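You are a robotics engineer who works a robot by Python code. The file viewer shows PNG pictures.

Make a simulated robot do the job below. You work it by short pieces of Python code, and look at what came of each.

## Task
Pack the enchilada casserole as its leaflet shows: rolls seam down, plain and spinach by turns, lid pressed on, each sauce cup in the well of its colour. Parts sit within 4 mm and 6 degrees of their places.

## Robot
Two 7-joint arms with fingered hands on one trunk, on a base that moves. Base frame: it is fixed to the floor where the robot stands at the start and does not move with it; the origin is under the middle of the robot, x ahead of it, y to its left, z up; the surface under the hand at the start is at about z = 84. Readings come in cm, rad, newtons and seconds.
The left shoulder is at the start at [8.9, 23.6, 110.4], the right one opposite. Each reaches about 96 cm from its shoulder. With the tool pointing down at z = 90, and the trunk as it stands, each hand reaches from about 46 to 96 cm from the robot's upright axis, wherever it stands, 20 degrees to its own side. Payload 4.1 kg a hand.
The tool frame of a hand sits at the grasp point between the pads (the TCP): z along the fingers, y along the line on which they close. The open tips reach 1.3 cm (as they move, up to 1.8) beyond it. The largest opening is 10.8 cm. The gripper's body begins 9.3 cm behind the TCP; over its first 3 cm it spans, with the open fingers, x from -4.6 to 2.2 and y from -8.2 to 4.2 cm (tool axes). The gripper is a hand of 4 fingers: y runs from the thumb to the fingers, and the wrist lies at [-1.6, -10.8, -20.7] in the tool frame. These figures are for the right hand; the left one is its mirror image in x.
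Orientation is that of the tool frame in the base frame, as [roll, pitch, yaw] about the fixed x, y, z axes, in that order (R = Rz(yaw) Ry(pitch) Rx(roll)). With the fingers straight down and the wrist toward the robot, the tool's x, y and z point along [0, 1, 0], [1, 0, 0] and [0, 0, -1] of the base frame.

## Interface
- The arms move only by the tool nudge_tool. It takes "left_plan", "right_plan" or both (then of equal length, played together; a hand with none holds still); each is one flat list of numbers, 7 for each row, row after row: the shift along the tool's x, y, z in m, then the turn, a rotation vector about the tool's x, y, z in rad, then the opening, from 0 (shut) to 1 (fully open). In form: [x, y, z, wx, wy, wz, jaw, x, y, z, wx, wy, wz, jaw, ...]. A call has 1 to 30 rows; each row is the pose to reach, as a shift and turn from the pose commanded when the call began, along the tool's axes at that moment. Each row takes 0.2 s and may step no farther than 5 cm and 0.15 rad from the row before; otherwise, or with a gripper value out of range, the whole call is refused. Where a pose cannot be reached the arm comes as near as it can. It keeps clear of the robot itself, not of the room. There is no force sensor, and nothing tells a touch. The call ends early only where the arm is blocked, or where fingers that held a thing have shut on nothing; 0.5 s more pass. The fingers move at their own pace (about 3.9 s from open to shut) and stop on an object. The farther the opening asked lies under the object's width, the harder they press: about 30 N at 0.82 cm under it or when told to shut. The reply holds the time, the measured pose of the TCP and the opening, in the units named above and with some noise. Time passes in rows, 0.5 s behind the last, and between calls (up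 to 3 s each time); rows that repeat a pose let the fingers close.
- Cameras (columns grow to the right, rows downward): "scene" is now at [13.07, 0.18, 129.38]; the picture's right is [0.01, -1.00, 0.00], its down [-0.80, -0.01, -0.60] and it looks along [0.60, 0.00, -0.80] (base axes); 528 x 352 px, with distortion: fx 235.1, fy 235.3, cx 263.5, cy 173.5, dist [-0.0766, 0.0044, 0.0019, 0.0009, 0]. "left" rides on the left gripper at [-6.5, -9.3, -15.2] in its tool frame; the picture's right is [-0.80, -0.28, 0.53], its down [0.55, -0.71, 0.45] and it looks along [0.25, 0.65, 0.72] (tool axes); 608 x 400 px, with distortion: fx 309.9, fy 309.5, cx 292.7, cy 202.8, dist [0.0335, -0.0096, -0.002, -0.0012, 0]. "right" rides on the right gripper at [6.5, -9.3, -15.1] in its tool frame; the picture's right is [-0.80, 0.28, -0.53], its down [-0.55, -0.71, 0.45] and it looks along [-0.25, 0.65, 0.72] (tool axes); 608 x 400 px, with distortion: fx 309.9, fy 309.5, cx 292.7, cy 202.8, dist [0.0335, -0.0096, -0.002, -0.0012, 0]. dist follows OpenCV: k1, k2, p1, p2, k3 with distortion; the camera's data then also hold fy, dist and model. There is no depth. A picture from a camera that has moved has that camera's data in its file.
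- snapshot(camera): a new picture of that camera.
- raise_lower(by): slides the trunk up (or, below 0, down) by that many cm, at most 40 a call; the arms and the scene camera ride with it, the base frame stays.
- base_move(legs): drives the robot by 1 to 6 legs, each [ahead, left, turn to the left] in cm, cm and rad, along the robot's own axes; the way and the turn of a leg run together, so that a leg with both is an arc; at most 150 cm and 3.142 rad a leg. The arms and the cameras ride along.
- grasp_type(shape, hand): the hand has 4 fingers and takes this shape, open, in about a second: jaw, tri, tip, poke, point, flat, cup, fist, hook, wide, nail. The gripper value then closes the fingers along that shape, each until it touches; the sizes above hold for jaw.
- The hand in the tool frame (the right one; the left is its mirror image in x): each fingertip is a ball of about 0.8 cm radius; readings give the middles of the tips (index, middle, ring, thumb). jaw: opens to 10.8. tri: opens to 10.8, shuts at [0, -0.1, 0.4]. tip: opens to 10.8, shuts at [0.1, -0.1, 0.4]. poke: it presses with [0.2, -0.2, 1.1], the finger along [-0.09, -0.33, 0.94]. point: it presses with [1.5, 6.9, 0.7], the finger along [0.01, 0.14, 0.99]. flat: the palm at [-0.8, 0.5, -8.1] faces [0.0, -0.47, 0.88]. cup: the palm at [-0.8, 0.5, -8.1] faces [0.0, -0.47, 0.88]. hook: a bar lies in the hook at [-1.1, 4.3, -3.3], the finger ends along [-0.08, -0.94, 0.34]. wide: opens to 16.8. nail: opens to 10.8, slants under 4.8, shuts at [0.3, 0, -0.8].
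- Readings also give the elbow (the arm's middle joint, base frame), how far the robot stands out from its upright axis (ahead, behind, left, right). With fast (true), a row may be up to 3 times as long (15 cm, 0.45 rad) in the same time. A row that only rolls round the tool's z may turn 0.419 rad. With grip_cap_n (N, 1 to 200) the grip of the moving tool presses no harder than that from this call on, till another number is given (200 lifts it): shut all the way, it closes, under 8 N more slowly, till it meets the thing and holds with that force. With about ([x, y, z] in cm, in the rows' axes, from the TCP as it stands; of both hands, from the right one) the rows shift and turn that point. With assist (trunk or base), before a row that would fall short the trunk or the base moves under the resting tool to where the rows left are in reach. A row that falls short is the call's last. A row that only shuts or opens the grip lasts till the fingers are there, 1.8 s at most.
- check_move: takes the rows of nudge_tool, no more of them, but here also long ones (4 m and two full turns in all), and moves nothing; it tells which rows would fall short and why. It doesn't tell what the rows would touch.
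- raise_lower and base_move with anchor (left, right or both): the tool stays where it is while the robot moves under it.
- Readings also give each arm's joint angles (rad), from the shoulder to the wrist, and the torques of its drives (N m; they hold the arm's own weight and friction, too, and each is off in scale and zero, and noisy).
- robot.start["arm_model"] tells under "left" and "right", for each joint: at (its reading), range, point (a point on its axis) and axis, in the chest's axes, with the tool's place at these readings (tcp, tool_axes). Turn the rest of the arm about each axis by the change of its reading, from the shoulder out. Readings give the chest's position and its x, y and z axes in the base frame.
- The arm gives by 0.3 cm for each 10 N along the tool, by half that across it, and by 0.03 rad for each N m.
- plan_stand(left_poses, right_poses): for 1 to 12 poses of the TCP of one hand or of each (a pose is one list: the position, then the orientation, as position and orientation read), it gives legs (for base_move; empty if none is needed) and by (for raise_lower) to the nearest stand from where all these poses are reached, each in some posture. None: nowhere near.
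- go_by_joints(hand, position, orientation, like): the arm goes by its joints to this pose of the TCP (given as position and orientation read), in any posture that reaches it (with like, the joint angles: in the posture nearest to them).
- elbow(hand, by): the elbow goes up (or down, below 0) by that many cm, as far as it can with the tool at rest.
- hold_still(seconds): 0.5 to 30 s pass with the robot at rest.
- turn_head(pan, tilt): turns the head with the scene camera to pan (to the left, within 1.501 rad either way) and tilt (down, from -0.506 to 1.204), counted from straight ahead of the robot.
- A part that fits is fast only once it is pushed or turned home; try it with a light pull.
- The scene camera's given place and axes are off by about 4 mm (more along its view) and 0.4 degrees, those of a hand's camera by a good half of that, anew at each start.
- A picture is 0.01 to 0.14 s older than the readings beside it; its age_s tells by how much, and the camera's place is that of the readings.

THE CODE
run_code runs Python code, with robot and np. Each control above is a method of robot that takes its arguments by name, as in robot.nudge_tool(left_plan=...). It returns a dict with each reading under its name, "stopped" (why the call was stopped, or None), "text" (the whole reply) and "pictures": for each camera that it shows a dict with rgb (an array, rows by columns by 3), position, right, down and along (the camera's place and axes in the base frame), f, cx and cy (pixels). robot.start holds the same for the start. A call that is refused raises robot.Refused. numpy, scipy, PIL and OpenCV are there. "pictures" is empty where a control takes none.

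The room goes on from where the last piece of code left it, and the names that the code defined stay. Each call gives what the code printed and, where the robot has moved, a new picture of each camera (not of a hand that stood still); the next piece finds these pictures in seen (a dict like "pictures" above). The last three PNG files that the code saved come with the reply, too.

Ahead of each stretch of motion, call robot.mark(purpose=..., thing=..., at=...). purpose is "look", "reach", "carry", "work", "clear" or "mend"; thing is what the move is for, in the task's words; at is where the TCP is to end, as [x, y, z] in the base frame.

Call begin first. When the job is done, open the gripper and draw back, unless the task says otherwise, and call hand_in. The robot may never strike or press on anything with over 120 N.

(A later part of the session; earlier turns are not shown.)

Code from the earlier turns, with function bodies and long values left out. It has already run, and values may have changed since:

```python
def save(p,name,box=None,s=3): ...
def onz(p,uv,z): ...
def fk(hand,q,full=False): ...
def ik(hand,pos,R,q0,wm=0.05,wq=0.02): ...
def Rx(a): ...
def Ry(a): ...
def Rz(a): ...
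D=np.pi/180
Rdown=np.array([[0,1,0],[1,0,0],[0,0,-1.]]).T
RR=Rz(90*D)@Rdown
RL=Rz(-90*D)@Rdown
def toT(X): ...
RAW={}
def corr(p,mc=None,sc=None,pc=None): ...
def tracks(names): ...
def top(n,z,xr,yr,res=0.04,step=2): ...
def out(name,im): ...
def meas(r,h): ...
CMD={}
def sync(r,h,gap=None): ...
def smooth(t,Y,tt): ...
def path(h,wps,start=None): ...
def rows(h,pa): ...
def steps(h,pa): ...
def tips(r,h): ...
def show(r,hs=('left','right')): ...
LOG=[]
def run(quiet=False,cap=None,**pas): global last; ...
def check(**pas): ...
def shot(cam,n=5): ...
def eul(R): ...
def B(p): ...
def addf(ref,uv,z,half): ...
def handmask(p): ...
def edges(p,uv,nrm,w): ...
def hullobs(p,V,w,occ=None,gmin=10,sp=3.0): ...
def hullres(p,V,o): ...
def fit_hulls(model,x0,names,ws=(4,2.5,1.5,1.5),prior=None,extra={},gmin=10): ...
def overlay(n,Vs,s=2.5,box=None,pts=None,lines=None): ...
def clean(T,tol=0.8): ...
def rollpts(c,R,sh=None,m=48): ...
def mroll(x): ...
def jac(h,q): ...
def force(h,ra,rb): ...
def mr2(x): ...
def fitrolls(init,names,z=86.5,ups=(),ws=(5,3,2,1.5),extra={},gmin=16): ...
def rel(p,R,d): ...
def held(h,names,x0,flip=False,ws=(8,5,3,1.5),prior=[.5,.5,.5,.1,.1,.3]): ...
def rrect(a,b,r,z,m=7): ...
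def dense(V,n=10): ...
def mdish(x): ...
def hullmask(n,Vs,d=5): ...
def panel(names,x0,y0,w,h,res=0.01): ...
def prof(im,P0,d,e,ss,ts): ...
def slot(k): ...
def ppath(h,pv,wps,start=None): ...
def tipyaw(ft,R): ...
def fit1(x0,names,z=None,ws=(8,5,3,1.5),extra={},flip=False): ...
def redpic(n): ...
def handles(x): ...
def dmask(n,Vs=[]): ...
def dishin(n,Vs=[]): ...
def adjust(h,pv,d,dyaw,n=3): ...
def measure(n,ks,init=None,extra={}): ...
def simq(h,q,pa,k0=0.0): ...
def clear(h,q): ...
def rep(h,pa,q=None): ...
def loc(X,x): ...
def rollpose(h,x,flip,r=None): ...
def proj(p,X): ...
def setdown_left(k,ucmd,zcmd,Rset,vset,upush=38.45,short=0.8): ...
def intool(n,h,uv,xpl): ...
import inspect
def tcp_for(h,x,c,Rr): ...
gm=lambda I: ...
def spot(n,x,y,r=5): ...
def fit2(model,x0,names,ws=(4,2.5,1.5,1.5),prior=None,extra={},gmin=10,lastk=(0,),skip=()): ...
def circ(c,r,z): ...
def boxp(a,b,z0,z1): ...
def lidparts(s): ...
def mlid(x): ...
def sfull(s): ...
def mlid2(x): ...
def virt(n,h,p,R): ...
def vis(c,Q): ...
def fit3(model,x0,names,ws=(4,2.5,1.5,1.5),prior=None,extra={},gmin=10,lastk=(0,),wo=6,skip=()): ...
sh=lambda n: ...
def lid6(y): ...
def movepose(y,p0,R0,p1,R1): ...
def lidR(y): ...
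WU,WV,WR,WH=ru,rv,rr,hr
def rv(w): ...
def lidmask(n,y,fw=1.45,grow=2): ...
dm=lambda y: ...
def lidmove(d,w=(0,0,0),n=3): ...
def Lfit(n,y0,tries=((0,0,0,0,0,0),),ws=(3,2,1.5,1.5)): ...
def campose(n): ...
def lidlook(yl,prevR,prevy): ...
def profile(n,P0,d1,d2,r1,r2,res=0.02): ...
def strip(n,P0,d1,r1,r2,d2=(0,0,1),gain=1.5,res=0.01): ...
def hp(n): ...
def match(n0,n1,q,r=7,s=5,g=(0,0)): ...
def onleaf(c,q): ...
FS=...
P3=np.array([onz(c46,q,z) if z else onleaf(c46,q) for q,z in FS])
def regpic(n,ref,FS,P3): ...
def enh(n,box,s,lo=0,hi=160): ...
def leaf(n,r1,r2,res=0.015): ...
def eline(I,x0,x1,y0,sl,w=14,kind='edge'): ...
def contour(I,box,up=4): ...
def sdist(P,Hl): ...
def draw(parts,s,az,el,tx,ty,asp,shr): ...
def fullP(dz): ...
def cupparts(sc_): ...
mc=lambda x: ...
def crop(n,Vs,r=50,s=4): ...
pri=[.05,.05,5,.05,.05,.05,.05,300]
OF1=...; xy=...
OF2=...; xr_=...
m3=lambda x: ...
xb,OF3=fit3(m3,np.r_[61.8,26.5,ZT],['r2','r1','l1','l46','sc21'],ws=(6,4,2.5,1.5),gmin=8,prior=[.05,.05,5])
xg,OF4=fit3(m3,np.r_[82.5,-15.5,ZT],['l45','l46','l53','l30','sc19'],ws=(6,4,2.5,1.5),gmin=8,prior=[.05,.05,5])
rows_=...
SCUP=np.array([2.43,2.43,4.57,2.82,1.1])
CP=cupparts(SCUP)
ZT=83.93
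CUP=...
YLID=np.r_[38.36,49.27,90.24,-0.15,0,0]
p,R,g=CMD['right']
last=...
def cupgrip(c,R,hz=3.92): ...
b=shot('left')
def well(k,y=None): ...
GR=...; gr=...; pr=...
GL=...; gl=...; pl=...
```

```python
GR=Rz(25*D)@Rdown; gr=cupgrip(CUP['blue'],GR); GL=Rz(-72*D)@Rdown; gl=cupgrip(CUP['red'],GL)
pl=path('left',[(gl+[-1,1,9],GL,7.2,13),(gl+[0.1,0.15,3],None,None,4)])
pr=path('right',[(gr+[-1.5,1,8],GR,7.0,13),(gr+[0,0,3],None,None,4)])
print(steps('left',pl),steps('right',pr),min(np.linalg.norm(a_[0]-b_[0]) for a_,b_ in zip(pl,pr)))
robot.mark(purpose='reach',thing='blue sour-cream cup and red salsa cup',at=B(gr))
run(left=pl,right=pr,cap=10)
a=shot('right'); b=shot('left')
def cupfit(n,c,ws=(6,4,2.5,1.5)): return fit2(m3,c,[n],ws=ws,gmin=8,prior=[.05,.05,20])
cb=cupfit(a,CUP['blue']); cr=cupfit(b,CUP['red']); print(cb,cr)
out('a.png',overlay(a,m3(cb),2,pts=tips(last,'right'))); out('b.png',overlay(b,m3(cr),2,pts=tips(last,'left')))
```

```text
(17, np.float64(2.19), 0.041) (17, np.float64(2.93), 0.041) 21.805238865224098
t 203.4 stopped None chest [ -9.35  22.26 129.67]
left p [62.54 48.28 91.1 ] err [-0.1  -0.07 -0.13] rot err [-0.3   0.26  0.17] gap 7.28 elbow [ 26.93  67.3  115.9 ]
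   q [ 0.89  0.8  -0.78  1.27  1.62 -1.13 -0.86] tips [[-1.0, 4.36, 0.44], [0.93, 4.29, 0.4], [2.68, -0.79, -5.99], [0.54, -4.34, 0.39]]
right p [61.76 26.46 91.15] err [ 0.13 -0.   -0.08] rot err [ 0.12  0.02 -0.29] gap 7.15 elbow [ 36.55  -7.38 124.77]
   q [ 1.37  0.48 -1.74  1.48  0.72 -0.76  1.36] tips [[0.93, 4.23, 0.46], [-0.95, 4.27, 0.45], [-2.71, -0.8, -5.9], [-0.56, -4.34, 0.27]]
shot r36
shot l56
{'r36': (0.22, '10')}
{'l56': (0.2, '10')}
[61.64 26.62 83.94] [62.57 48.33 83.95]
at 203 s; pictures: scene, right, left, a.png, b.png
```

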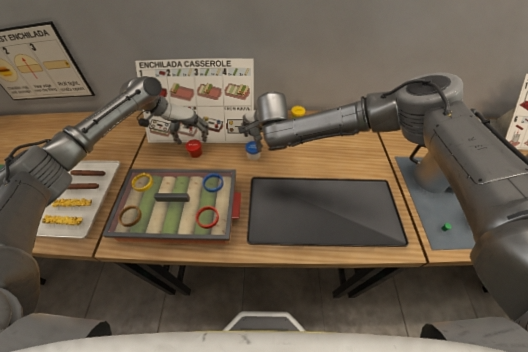

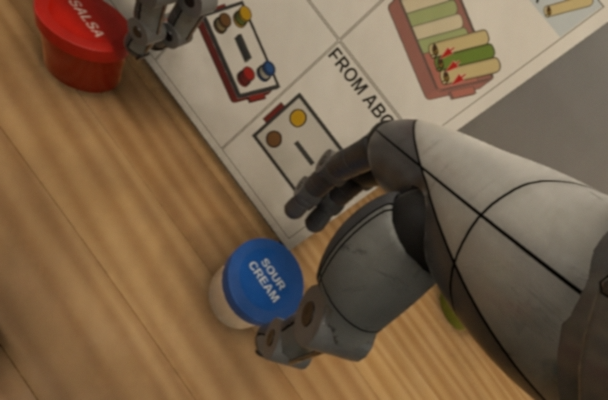

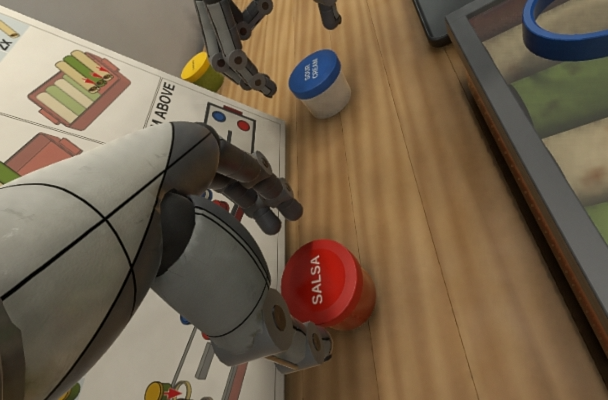

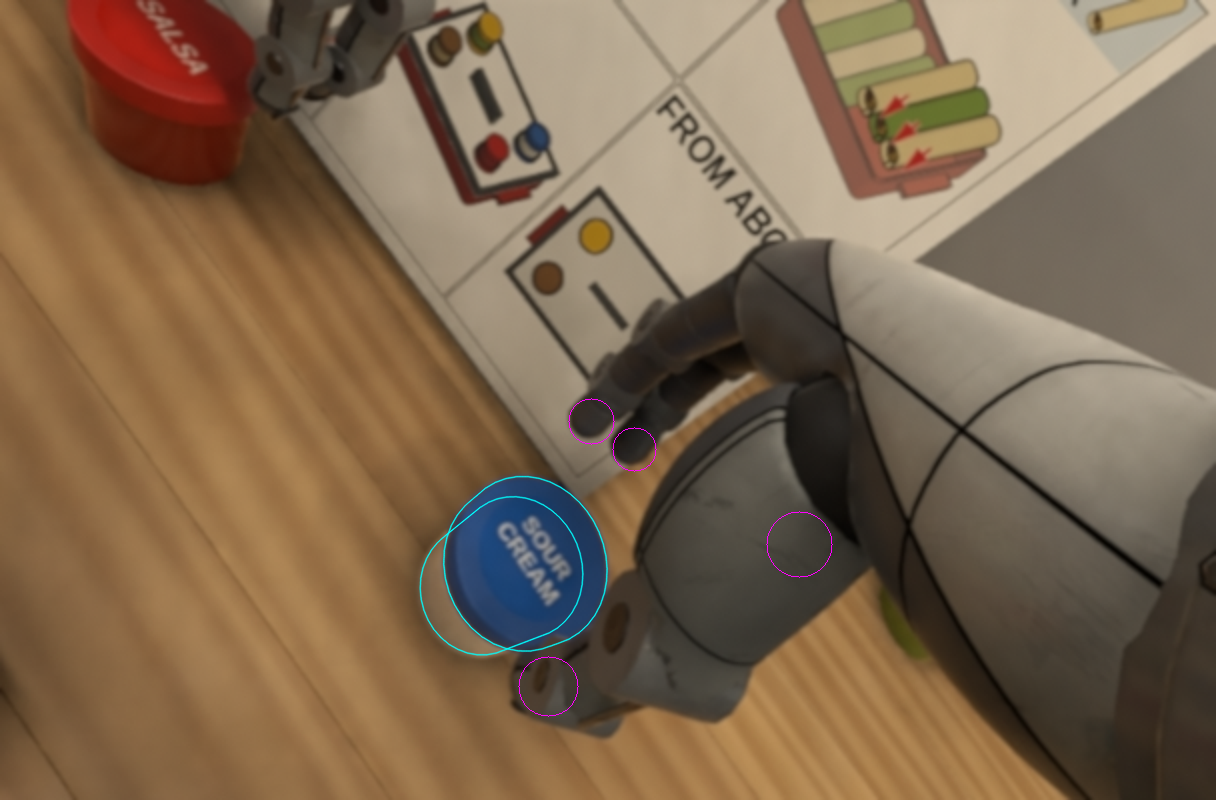

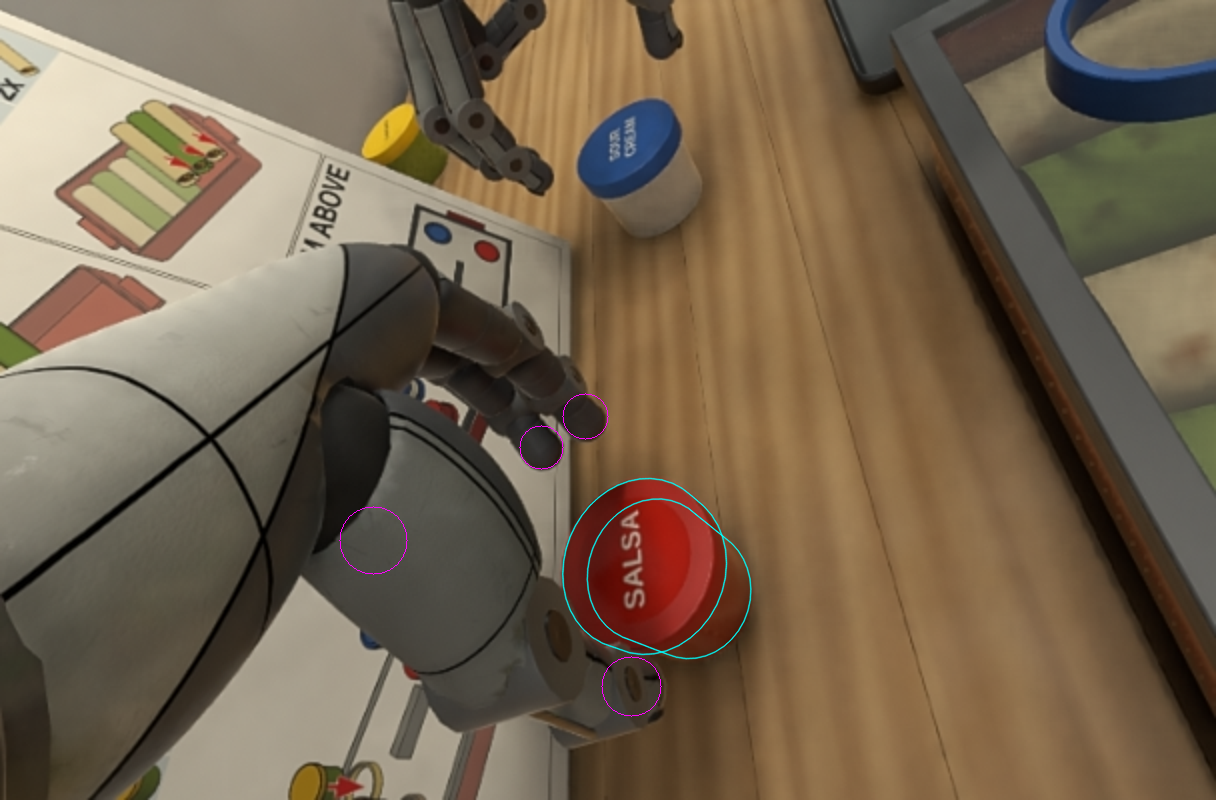

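```python
def togrip(h,n,c,hz=3.95):
    """shift that puts the grip on the cup c as seen in picture n"""
    cp,cR=campose(n); p,R=meas(RAW[n]['state'],h); Rc=CMD[h][1]
    tgt=c+[0,0,hz]-Rc@[(0.2 if h=='left' else -0.2),0,0.38]
    return tgt-p
dl=togrip('left',b,cr); dr=togrip('right',a,cb); print(dl,dr)
pl=path('left',[(CMD['left'][0]+dl,None,6.6,5),(None,None,0,1),(None,None,0,2)])
pr=path('right',[(CMD['right'][0]+dr,None,6.6,5),(None,None,0,1),(None,None,0,2)])
run(left=pl,right=pr,cap=10)
a=shot('right'); b=shot('left')
def cup5(y): R=Ry(y[3]*D)@Rx(y[4]*D); return [V@R.T+y[:3] for V in CP]
def cupfit5(ns,y,ws=(5,3,2,1.5),prior=[.05,.05,2,.1,.1]): return fit2(cup5,y,ns,ws=ws,gmin=8,prior=prior)
cb2=cupfit5([a],np.r_[cb,0,0]); cr2=cupfit5([b],np.r_[cr,0,0]); print(cb2,cr2)
print(tips(last,'right'),tips(last,'left'))
out('a.png',overlay(a,cup5(cb2),2)); out('b.png',overlay(b,cup5(cr2),2))
```

```text
[-0.16 -0.02 -2.82] [-0.2   0.34 -2.88]
t 207.5 stopped None chest [ -9.25  22.24 129.55]
left p [62.28 48.3  88.29] err [-0.21 -0.03 -0.12] rot err [-0.3   0.26  0.17] gap 5.03 elbow [ 26.78  67.06 114.68]
   q [ 0.86  0.77 -0.79  1.23  1.61 -1.1  -0.9 ] tips [[-1.03, 3.22, 0.44], [0.92, 3.23, 0.4], [2.76, -0.47, -7.04], [0.24, -3.35, 0.36]]
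right p [61.57 26.8  88.39] err [0.14 0.   0.04] rot err [ 0.12  0.02 -0.29] gap 4.88 elbow [ 36.19  -6.78 122.94]
   q [ 1.33  0.45 -1.76  1.43  0.68 -0.73  1.38] tips [[0.8, 2.94, 0.44], [-1.01, 3.21, 0.37], [-2.69, -0.4, -7.16], [-0.31, -3.57, 0.32]]
shot r37
shot l57
{'r37': (0.1, '10')}
{'l57': (0.12, '10')}
[61.45 26.61 84.12  1.17  1.15] [62.33 48.21 83.96  1.19  0.4 ]
[[63.9  28.76 87.95]
 [64.9  27.23 88.02]
 [62.33 24.18 95.54]
 [58.45 25.03 88.07]] [[62.3  44.92 87.87]
 [64.15 45.52 87.9 ]
 [64.78 49.65 95.31]
 [61.46 51.56 87.92]]
at 208 s; pictures: scene, right, left, a.png, b.png
```

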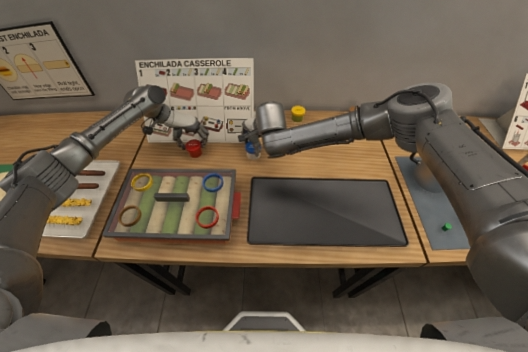

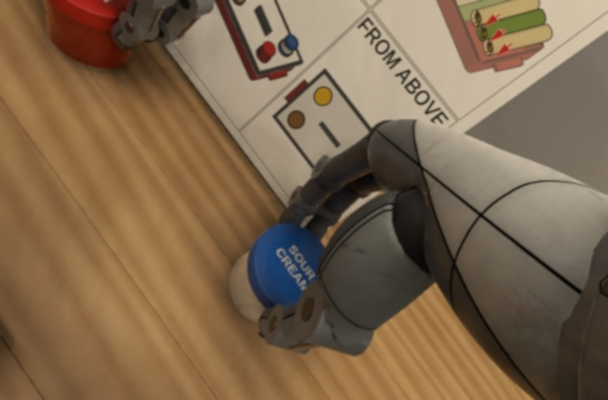

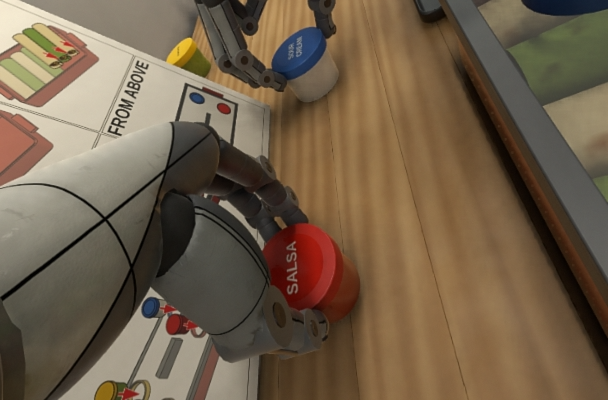

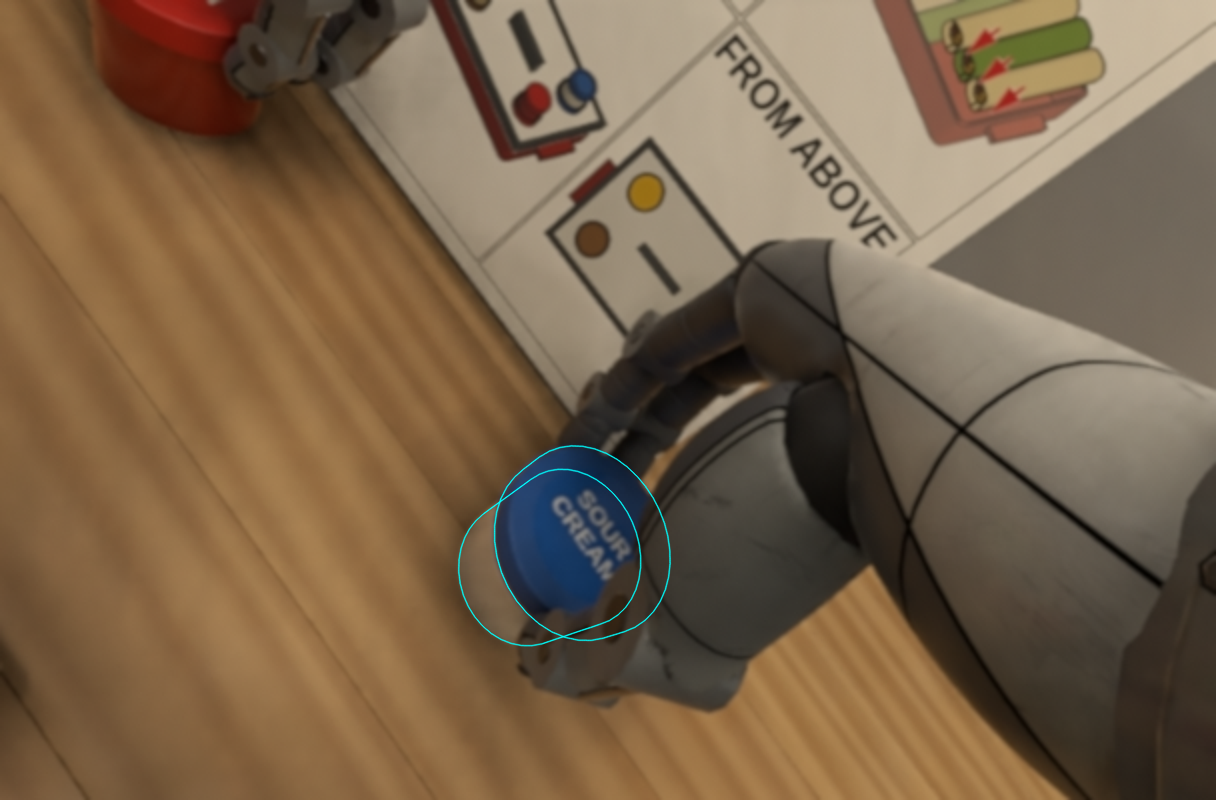

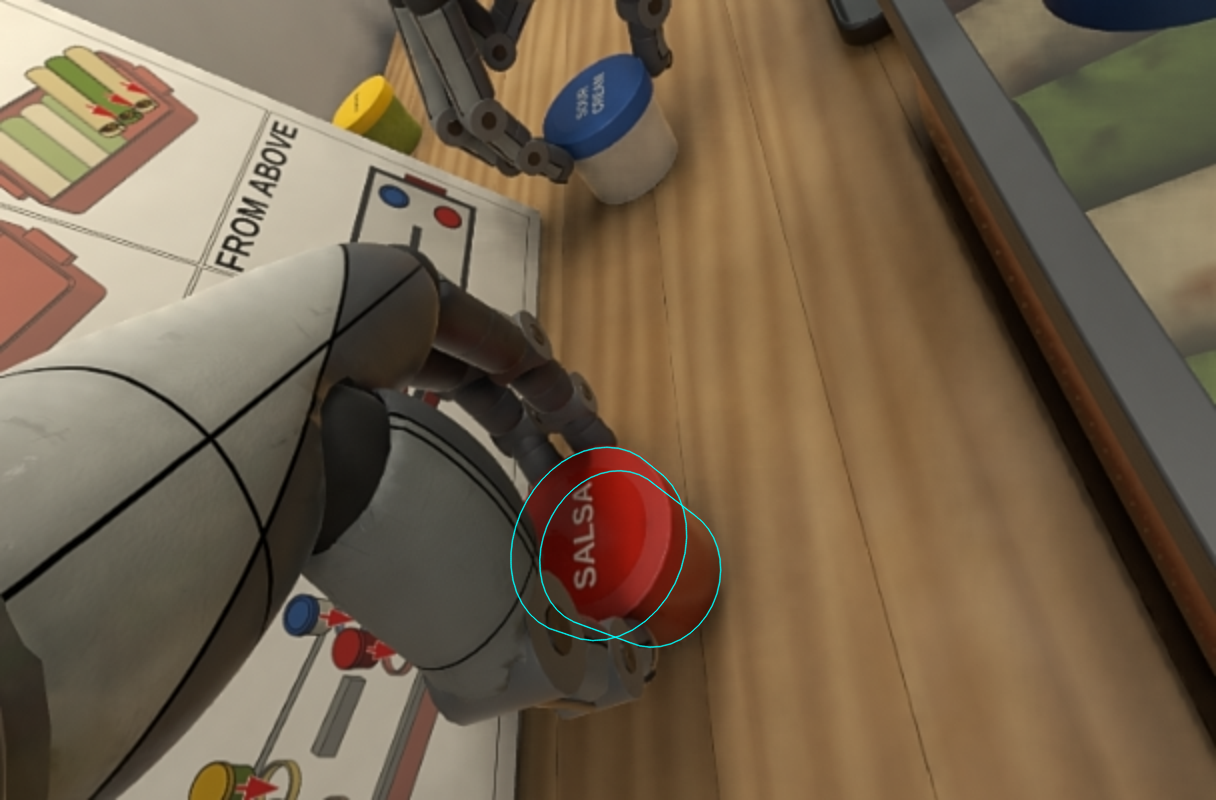

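```python
pR,RR_,_=CMD['right']; pL=CMD['left'][0]
dR=well('blue')+[0,0,WH+0.9]-np.r_[61.48,26.58,ZT]
pr=path('right',[(pR+[0,0,1.5],None,None,2),(pR+[-3,2,7.5],None,None,4),(pR+dR+[3,-2,1.5],None,None,6),(pR+dR,None,None,4)])
pl=path('left',[(pL+[0,0,1.5],None,None,2),(pL+[-2,1,7],None,None,4),([52,55,100.5],Rz(-88*D)@Rdown,None,10)])
rep('right',pr); rep('left',pl); print(steps('right',pr))
robot.mark(purpose='carry',thing='blue sauce cup to the blue well',at=B(pr[-1][0]))
run(left=pl,right=pr)
a0,b0=a,b; a=shot('right'); b=shot('left')
def mv5(y,n0,n1):
    z=movepose(np.r_[y[:3],0,y[3:5]],*campose(n0),*campose(n1)); ax=lidR(z)[:,2]
    return np.r_[z[:3],np.arctan2(ax[0],ax[2])/D,-np.arcsin(ax[1])/D]
cp=mv5(cb2,a0,a); print('pred',cp)
RING=np.r_[circ((0,0),WR,0),circ((0,0),WR,WH)]
def cupwell(y): return cup5(y[:5])+[RING+y[5:8]]
for ns in ([a],[b]):
    y=fit2(cupwell,np.r_[cp,well('blue')],ns,ws=(5,3,2,1.5),gmin=8,lastk=(0,2),prior=[.05,.05,5,.1,.1,.05,.05,10]); print(ns,y,y[5:8]-y[:3])
    out('a.png' if ns==[a] else 'b.png',overlay(ns[0],cupwell(y),2))
y,OF=fit3(cupwell,np.r_[cp,well('blue')],[a,b],ws=(4,3,2,1.5),gmin=8,lastk=(0,2),prior=[.05,.05,.5,.1,.1,.05,.05,3]); print(y,y[5:8]-y[:3])
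```

```text
right q [ 1.47  0.33 -1.68  1.91  0.66 -1.23  1.71] elbow [ 37.29  -0.87 126.69] margin 0.60 err 0.000 clear 17.5
  left q [ 0.79  1.11 -0.65  1.64  1.87 -1.35 -0.99] elbow [ 20.07  76.28 121.05] margin 0.66 err 0.000 clear 10.1
(16, np.float64(2.77), 0.0)
t 211.2 stopped None chest [ -9.42  22.4  129.59]
left p [ 51.81  54.76 100.44] err [-0.19 -0.24 -0.06] rot err [-0.38  0.16 -0.22] gap 4.97 elbow [ 19.75  76.29 120.79]
   q [ 0.78  1.11 -0.65  1.65  1.86 -1.33 -1.  ] tips [[-1.03, 3.22, 0.44], [0.92, 3.23, 0.4], [2.76, -0.47, -7.04], [0.24, -3.35, 0.36]]
right p [44.16 38.29 97.11] err [0.1  0.01 0.13] rot err [ 0.12  0.02 -0.29] gap 4.87 elbow [ 37.5   -0.78 126.88]
   q [ 1.48  0.34 -1.71  1.9   0.64 -1.21  1.74] tips [[0.8, 2.94, 0.44], [-1.01, 3.21, 0.37], [-2.69, -0.4, -7.16], [-0.31, -3.57, 0.32]]
shot r38
shot l58
pred [44.12 37.95 93.    1.12  1.17]
{'r38': (0.1, '102')}
['r38'] [44.11 37.99 93.02  0.88  1.88 44.11 38.05 90.25] [ 0.    0.06 -2.76]
{'l58': (0.12, '102')}
['l58'] [44.32 38.36 92.99  0.44  1.6  44.16 38.13 90.25] [-0.16 -0.23 -2.74]
{'r38': (0.11, [-0.05, -0.1, 0.01]), 'l58': (0.19, [0.05, 0.1, 0.02])}
[44.24 38.08 92.83  1.04  1.65 44.12 38.15 90.36] [-0.13  0.07 -2.47]
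at 211 s; pictures: scene, right, left, a.png, b.png
```

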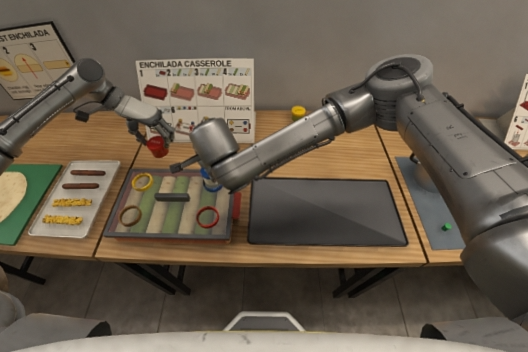

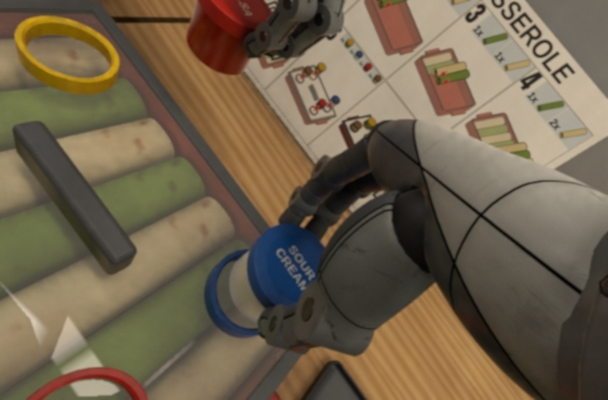

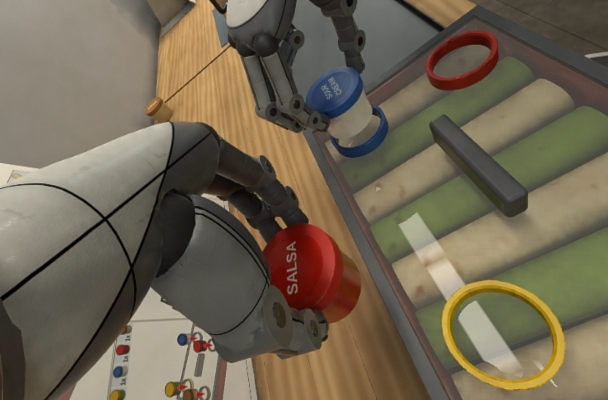

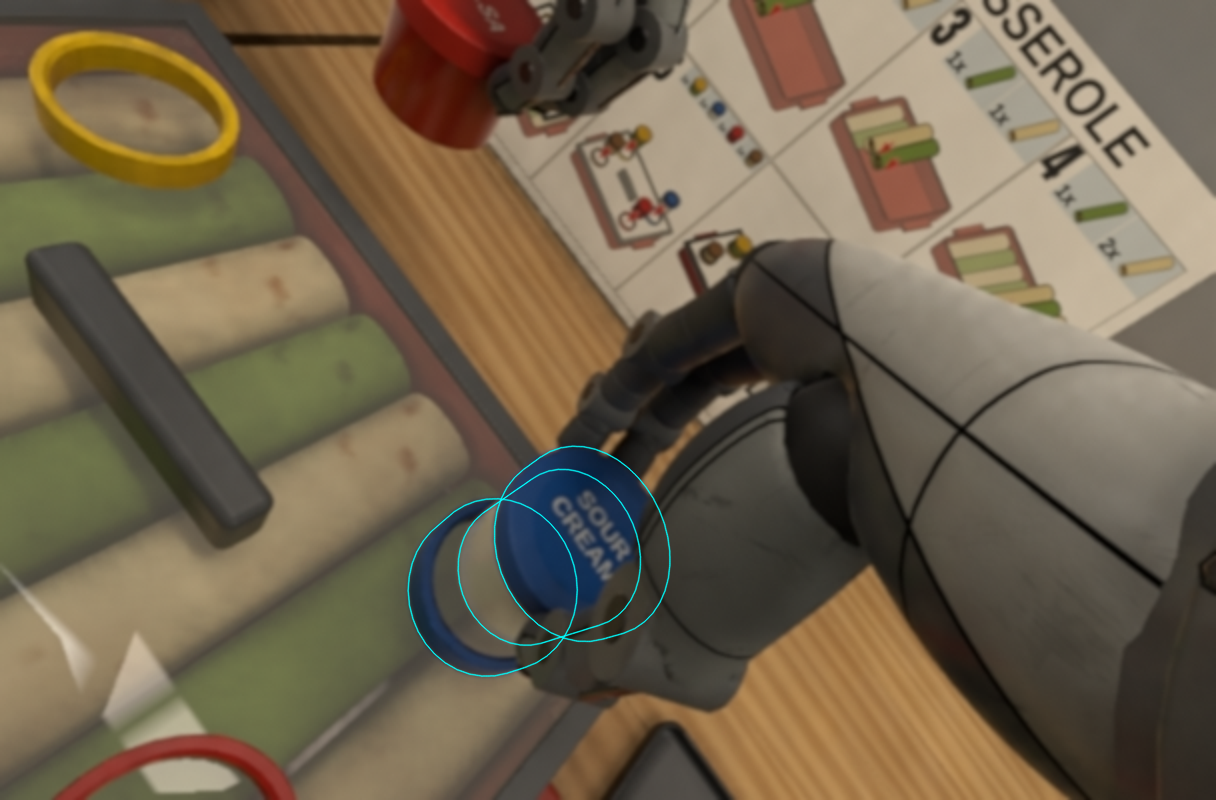

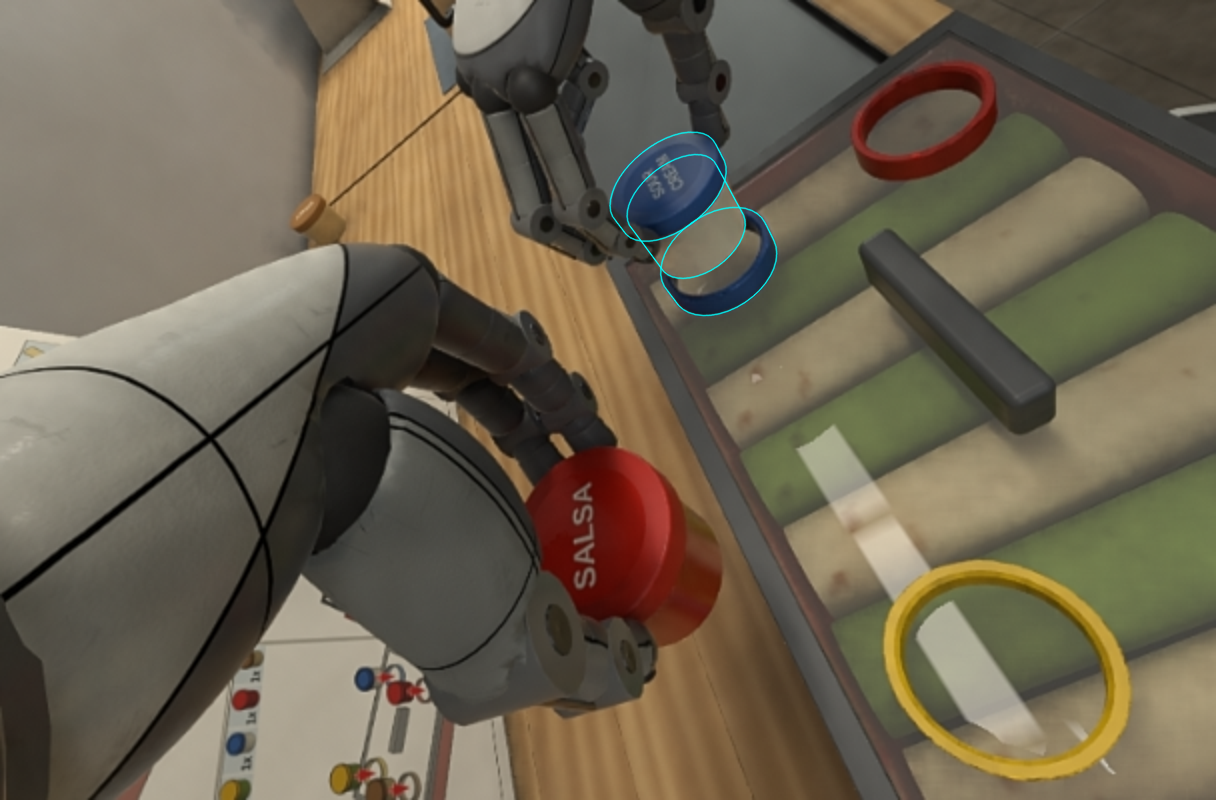

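```python
p=CMD['right'][0]; r0=last
robot.mark(purpose='carry',thing='blue sauce cup to the blue well',at=B(p+[-0.11,0.02,-2.55]))
run(right=path('right',[(p+[-0.11,0.02,-0.8],None,None,2),(p+[-0.11,0.02,-2.55],None,None,5)]))
print(force('right',r0,last))
a0=a; a=shot('right'); b=shot('left')
def cw(k,cp,ns):
    y,OF=fit3(cupwell,np.r_[cp,well(k)],ns,ws=(4,3,2,1.5),gmin=8,lastk=(0,),prior=[.05,.05,.5,.1,.1,.05,.05,3]); print(y,'well-cup',y[5:8]-y[:3])
    out('a.png',np.concatenate([crop(n,[V+OF[n] for V in cupwell(y)],70,4) for n in ns],1)); return y
y=cw('blue',np.r_[well('blue'),0,0],[a,b])
```

```text
t 213.1 stopped None chest [ -9.47  22.41 129.59]
right p [44.07 38.31 94.45] err [0.12 0.01 0.02] rot err [ 0.22  0.07 -0.29] gap 4.82 elbow [ 36.95  -0.81 125.2 ]
   q [ 1.43  0.32 -1.73  1.87  0.59 -1.19  1.74] tips [[0.8, 2.94, 0.44], [-0.93, 3.2, 0.47], [-2.69, -0.4, -7.16], [-0.31, -3.57, 0.32]]
[1.24 2.2  1.23]
shot r39
shot l59
{'r39': (0.07, [-0.02, -0.06, 0.04]), 'l59': (0.11, [0.02, 0.06, -0.04])}
[44.14 37.94 90.29  0.39  0.37 44.14 38.   90.22] well-cup [-0.    0.07 -0.07]
at 213 s; pictures: scene, right, a.png
```

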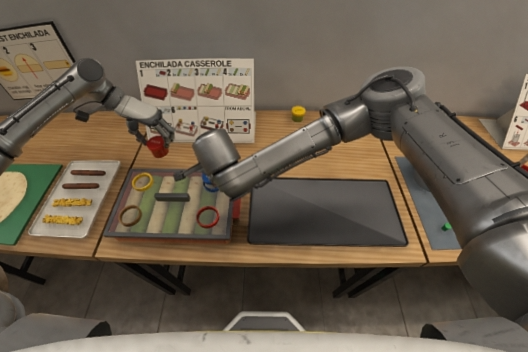

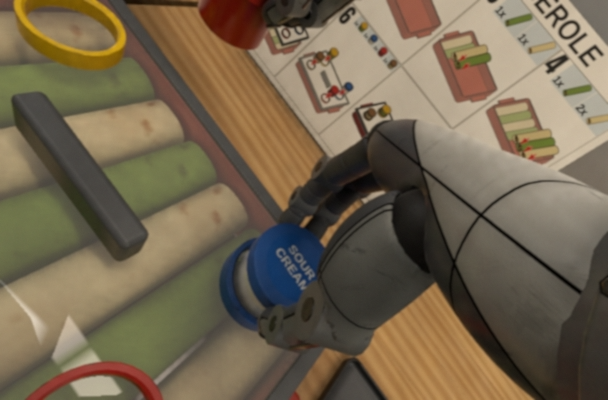

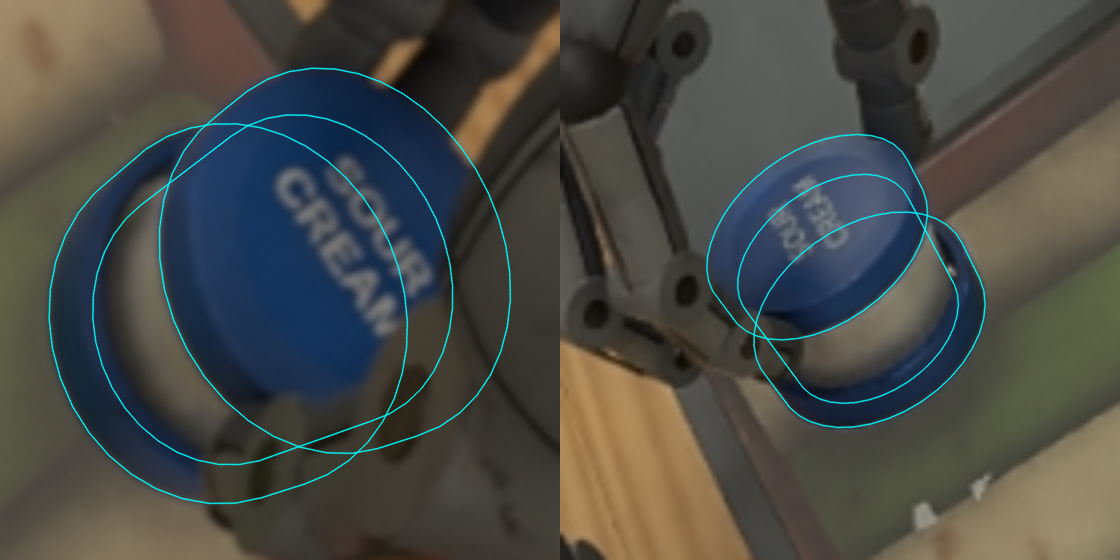

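```python
CH0=toT(np.array(last['chest position'])); CH=CH0.copy()
p=CMD['right'][0]
FR_=Ry(-20*D)@Rz(-3*D)@RR; FL_=Ry(-20*D)@Rz(3*D)@RL
for tp,tR in (([44,16,106],Rz(70*D)@Rdown),([44,14,112],Rz(75*D)@Rdown),([44,14,112],Rx(15*D)@Rz(75*D)@Rdown),([44,14,106],Rx(20*D)@Rz(75*D)@Rdown)):
    CH=CH0.copy(); print(tp)
    pr=path('right',[(p+[0,0,3],None,None,3),(tp,tR,None,14)]); q=rep('right',pr)
    d=np.array([12,-25,0]); CH=CH0+d; s=[pr[-1][0]+d,pr[-1][1],7]
    g_=cupgrip(CUP['brown'],FR_); p2=path('right',[(g_+[-3,0,8],FR_,None,15),(g_,None,None,5)],start=s); q2=rep('right',p2,q); print('     max q6',simq('right',q,p2)[:,5].max())
CH=CH0.copy()
c=shot('scene'); save(RAW[c],'a.png',(100,250,528,352),3)
print([ (k,v) for k,v in last.items() if 'out' in k or 'base' in k])
cc=corr(c); print([onz(cc,q,0.).round(0) for q in ((165,312),(190,293),(368,320),(342,297),(390,305))], onz(cc,(262,311),28.))
```

```text
[44, 16, 106]
  right q [ 1.73  1.06 -1.92  2.24  1.19 -0.41  0.52] elbow [ 28.82 -22.83 142.86] margin 0.27 err 0.000 clear 21.0
  right q [ 1.22  0.62 -1.41  1.04  2.01 -0.64 -1.3 ] elbow [ 46.42 -38.41 122.06] margin 0.29 err 0.000 clear 5.6
     max q6 -0.28828715646427416
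[44, 14, 112]
  right q [ 1.8   1.15 -1.77  2.24  1.7  -0.52  0.07] elbow [ 26.08 -24.74 145.61] margin 0.25 err 0.000 clear 20.9
  right q [ 1.21  0.62 -1.37  1.04  1.97 -0.65 -1.28] elbow [ 46.25 -38.54 121.58] margin 0.30 err 0.000 clear 5.6
     max q6 -0.4938331736482938
[44, 14, 112]
  right q [ 2.12  1.07 -2.47  2.21  1.07  0.28  0.62] elbow [ 24.87 -20.83 152.65] margin 0.10 err 0.000 clear 20.9
  right q [ 1.44  0.55 -2.35  0.92  0.51  0.54  0.75] elbow [ 48.32 -35.01 127.06] margin 0.10 err 0.000 clear 5.6
     max q6 0.5438265552513578
[44, 14, 106]
  right q [ 1.63  1.18 -2.09  2.12  0.56  0.18  0.9 ] elbow [ 25.77 -27.44 140.11] margin 0.30 err 0.000 clear 21.0
  right q [ 1.39  0.57 -2.23  0.87  0.31  0.55  0.86] elbow [ 47.89 -35.99 125.69] margin 0.28 err 0.000 clear 5.6
     max q6 0.5522189422865031
shot sc24
[("right joints allow a turn about the tool's z of", [1.745, -2.618]), ('stands out', [68.2, 28.9, 62.5, 31.2])]
[array([18., 79.,  0.]), array([28., 66.,  0.]), array([ 14., -36.,   0.]), array([ 26., -23.,   0.]), array([ 21., -51.,   0.])] [16.24 23.39 28.  ]
at 213 s; pictures: a.png
```

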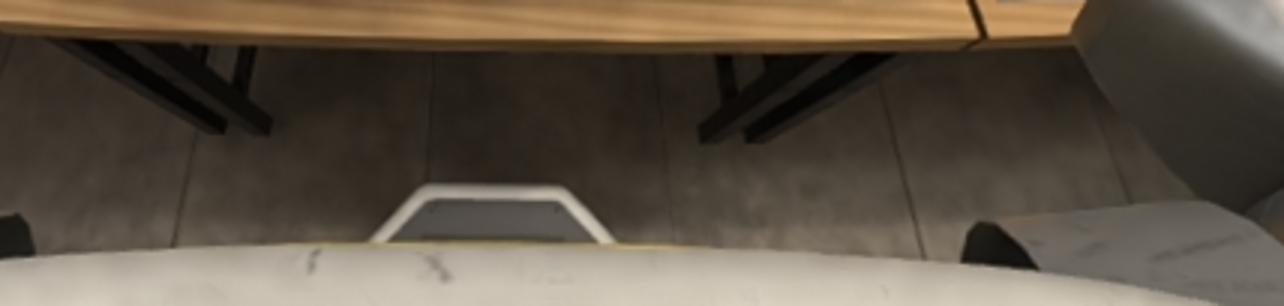

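```python
p=CMD['right'][0]
robot.mark(purpose='clear',thing='blue sauce cup',at=B(p+[0,-0.5,4]))
pr=path('right',[(p+[0,0,-0.15],None,None,1),(None,None,None,3),(p+[0,0,2],None,None,2),(p+[0,-0.5,4],None,None,1)])
for w in pr[1:]: w[2]=7.0
run(right=pr)
pL,RLc,_=CMD['left']; pm,Rm=meas(RAW['l57']['state'],'left'); PVC=Rm.T@(np.r_[62.38,48.2,ZT]-pm); print(PVC)
Rw=Rz(-95*D)@Rdown; tl=well('red')+[0,0,WH+0.9]-Rw@PVC+[0.18,0.2,0.08]
pl=path('left',[([37,45,100.3],None,None,9),(tl,Rw,None,7)])
pr=path('right',[([44,17,105],Rz(68*D)@Rdown,None,13),(None,None,None,3)])
rep('left',pl); rep('right',pr); print(steps('left',pl),steps('right',pr),min(np.linalg.norm(a_[0]-b_[0]) for a_,b_ in zip(pl,pr)))
robot.mark(purpose='carry',thing='red sauce cup to the red well',at=B(tl))
run(left=pl,right=pr)
a=shot('right'); b=shot('left')
cp=mv5(cr2,'l57',b); print(cp)
y=cw('red',cp,[a,b])
yb_=cupfit5([a,b],np.r_[well('blue'),0,0],prior=[.05,.05,.1,.1,.1]); print('blue',yb_,well('blue'))
```

```text
t 216.0 stopped None chest [ -9.46  22.37 129.63]
right p [44.19 37.64 98.39] err [ 0.24 -0.16 -0.04] rot err [ 0.22  0.07 -0.29] gap 7.09 elbow [ 37.49  -1.56 127.98]
   q [ 1.49  0.36 -1.69  1.94  0.65 -1.22  1.73] tips [[1.02, 4.23, 0.37], [-0.99, 4.34, 0.38], [-2.67, -0.79, -5.98], [-0.54, -4.34, 0.28]]
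[0.09 0.11 4.36]
  left q [ 0.59  1.11 -0.78  2.4   1.48 -1.11 -0.44] elbow [ 15.84  77.64 116.79] margin 0.11 err 0.000 clear 22.4
  right q [ 1.7   1.03 -1.92  2.24  1.06 -0.42  0.66] elbow [ 29.61 -22.29 141.69] margin 0.28 err 0.000 clear 24.7
(16, np.float64(2.45), 0.025) (16, np.float64(2.29), 0.079) 19.230578395219133
t 219.7 stopped None chest [ -9.37  22.13 129.66]
left p [32.53 38.39 97.07] err [-0.12 -0.03  0.07] rot err [ 0.08 -0.18  0.02] gap 4.99 elbow [ 15.61  77.59 117.08]
   q [ 0.59  1.11 -0.8   2.4   1.46 -1.1  -0.45] tips [[-0.96, 3.17, 0.44], [0.94, 3.22, 0.41], [2.76, -0.47, -7.04], [0.24, -3.35, 0.36]]
right p [ 44.14  17.1  105.16] err [0.14 0.1  0.16] rot err [ 0.35  0.17 -0.03] gap 7.09 elbow [ 30.01 -21.37 142.23]
   q [ 1.74  1.01 -1.98  2.22  1.01 -0.37  0.72] tips [[1.02, 4.23, 0.37], [-0.99, 4.34, 0.38], [-2.67, -0.79, -5.98], [-0.54, -4.34, 0.28]]
shot r40
shot l60
[32.65 38.35 92.81  0.65  0.86]
{'r40': (0.18, [-0.05, -0.07, -0.06]), 'l60': (0.13, [0.05, 0.07, 0.05])}
[32.61 37.89 93.   -0.15 -6.31 32.49 38.03 90.22] well-cup [-0.11  0.14 -2.78]
{'r40': (0.12, '10'), 'l60': (0.46, '10')}
blue [43.97 37.72 90.28  1.08 -1.33] [44.11 38.07 90.24]
at 220 s; pictures: scene, right, left, a.png
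```

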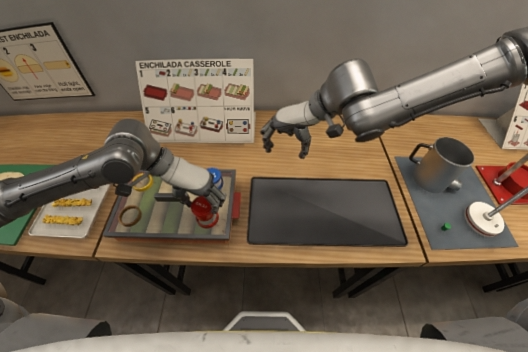

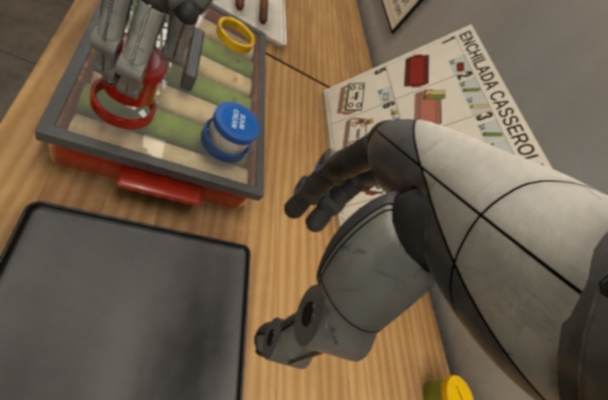

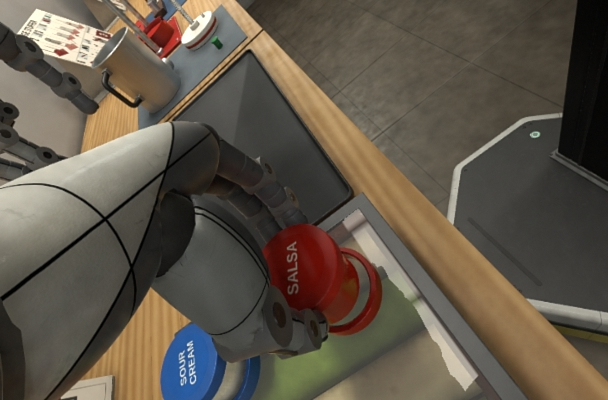

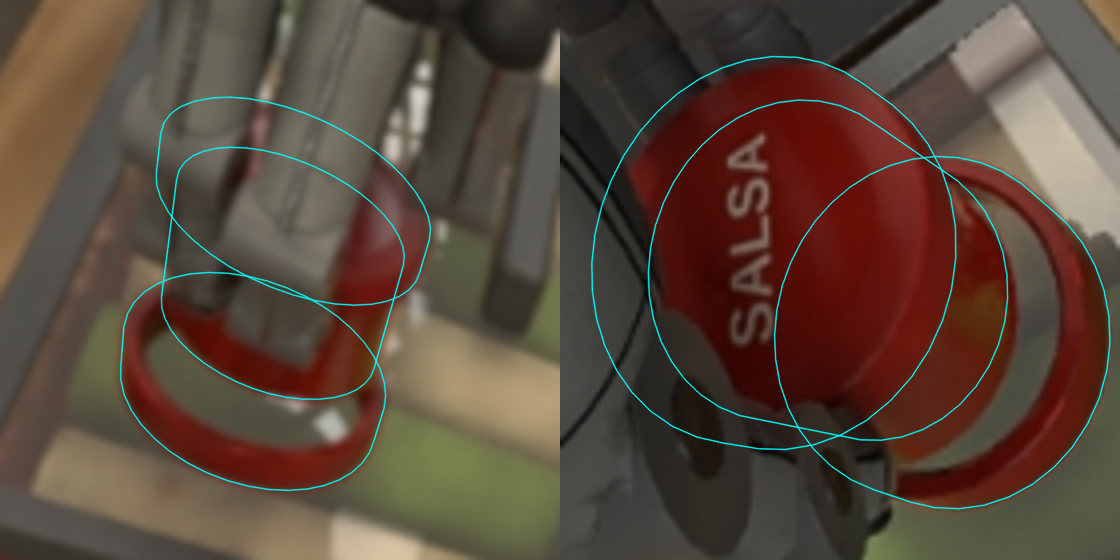

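```python
def cw1(k,cp,n):
    y=fit2(cupwell,np.r_[cp,well(k)],[n],ws=(4,3,2,1.5),gmin=8,lastk=(0,2),prior=[1,1,20,1,1,.05,.05,20]); print(y,'well-cup',y[5:8]-y[:3])
    out('a.png',crop(n,cupwell(y),70,6)); return y
y=cw1('red',cp,b)
print(fit2(lid6,YLID,[b],ws=(4,3,2,1.5),gmin=10,prior=[.1,.1,10,3,5,5],skip=[(b,1),(b,3)]))
print(cw1('blue',np.r_[well('blue'),0,0],a)); out('b.png',crop(b,cupwell(y),70,6))
```

```text
{'l60': (0.12, '102')}
[32.74 38.36 92.81 -0.7   1.02 32.55 38.09 90.25] well-cup [-0.19 -0.28 -2.57]
{'l60': (0.25, '5420')}
[38.46 49.17 90.08 -0.45  0.22  0.02]
{'r40': (0.16, '102')}
[44.04 37.81 90.23  0.2  -0.73 43.99 37.83 90.24] well-cup [-0.05  0.01  0.01]
[44.04 37.81 90.23  0.2  -0.73 43.99 37.83 90.24]
at 220 s; pictures: a.png, b.png
```

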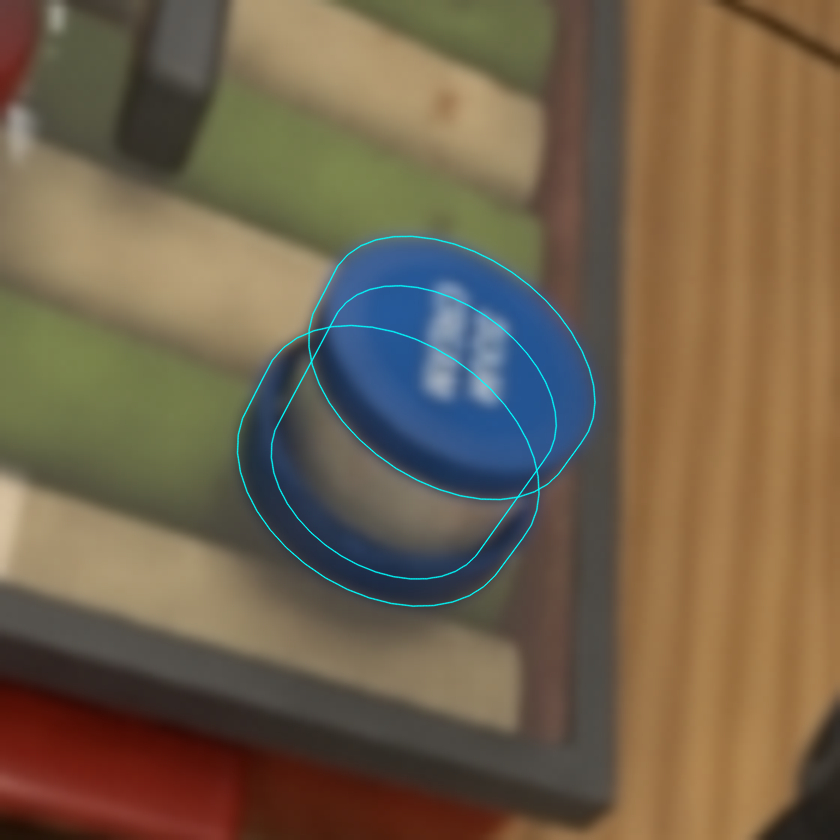

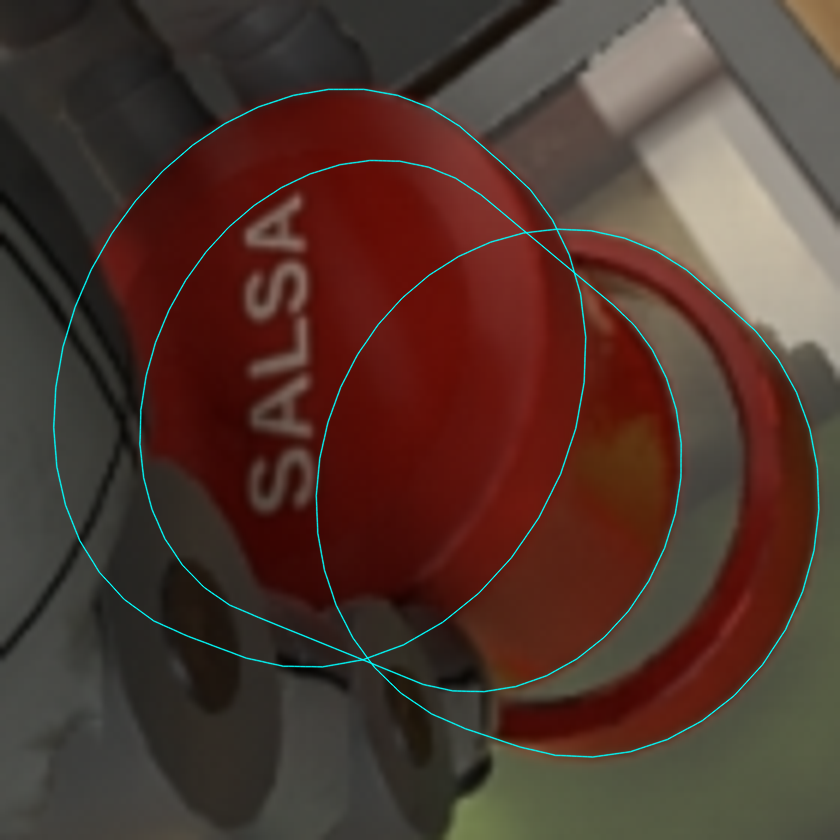

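```python
p=CMD['left'][0]; r0=last; d=np.array([-0.14,-0.22,0])
robot.mark(purpose='carry',thing='red sauce cup to the red well',at=B(p+d+[0,0,-2.6]))
run(left=path('left',[(p+d+[0,0,-0.6],None,None,2),(p+d+[0,0,-2.6],None,None,6)]))
print(force('left',r0,last))
b0=b; b=shot('left'); a=shot('right')
cp=mv5(y[:5],b0,b); print(cp); y=cw1('red',cp,b); out('b.png',crop(a,cupwell(y),60,6))
```

```text
t 222.2 stopped None chest [ -9.39  22.11 129.67]
left p [32.26 38.   94.42] err [-0.25 -0.2   0.02] rot err [ 0.03 -0.06  0.02] gap 4.94 elbow [ 15.29  77.22 115.17]
   q [ 0.56  1.09 -0.83  2.37  1.41 -1.08 -0.47] tips [[-0.96, 3.17, 0.44], [0.94, 3.22, 0.41], [2.76, -0.47, -7.04], [0.24, -3.35, 0.36]]
[ 0.69 -0.38  2.22]
shot l61
shot r41
[32.39 38.04 90.18 -0.74  0.89]
{'l61': (0.1, '102')}
[32.39 38.01 90.18 -0.73  0.73 32.4  38.04 90.24] well-cup [0.01 0.04 0.06]
at 222 s; pictures: scene, left, a.png, b.png
```

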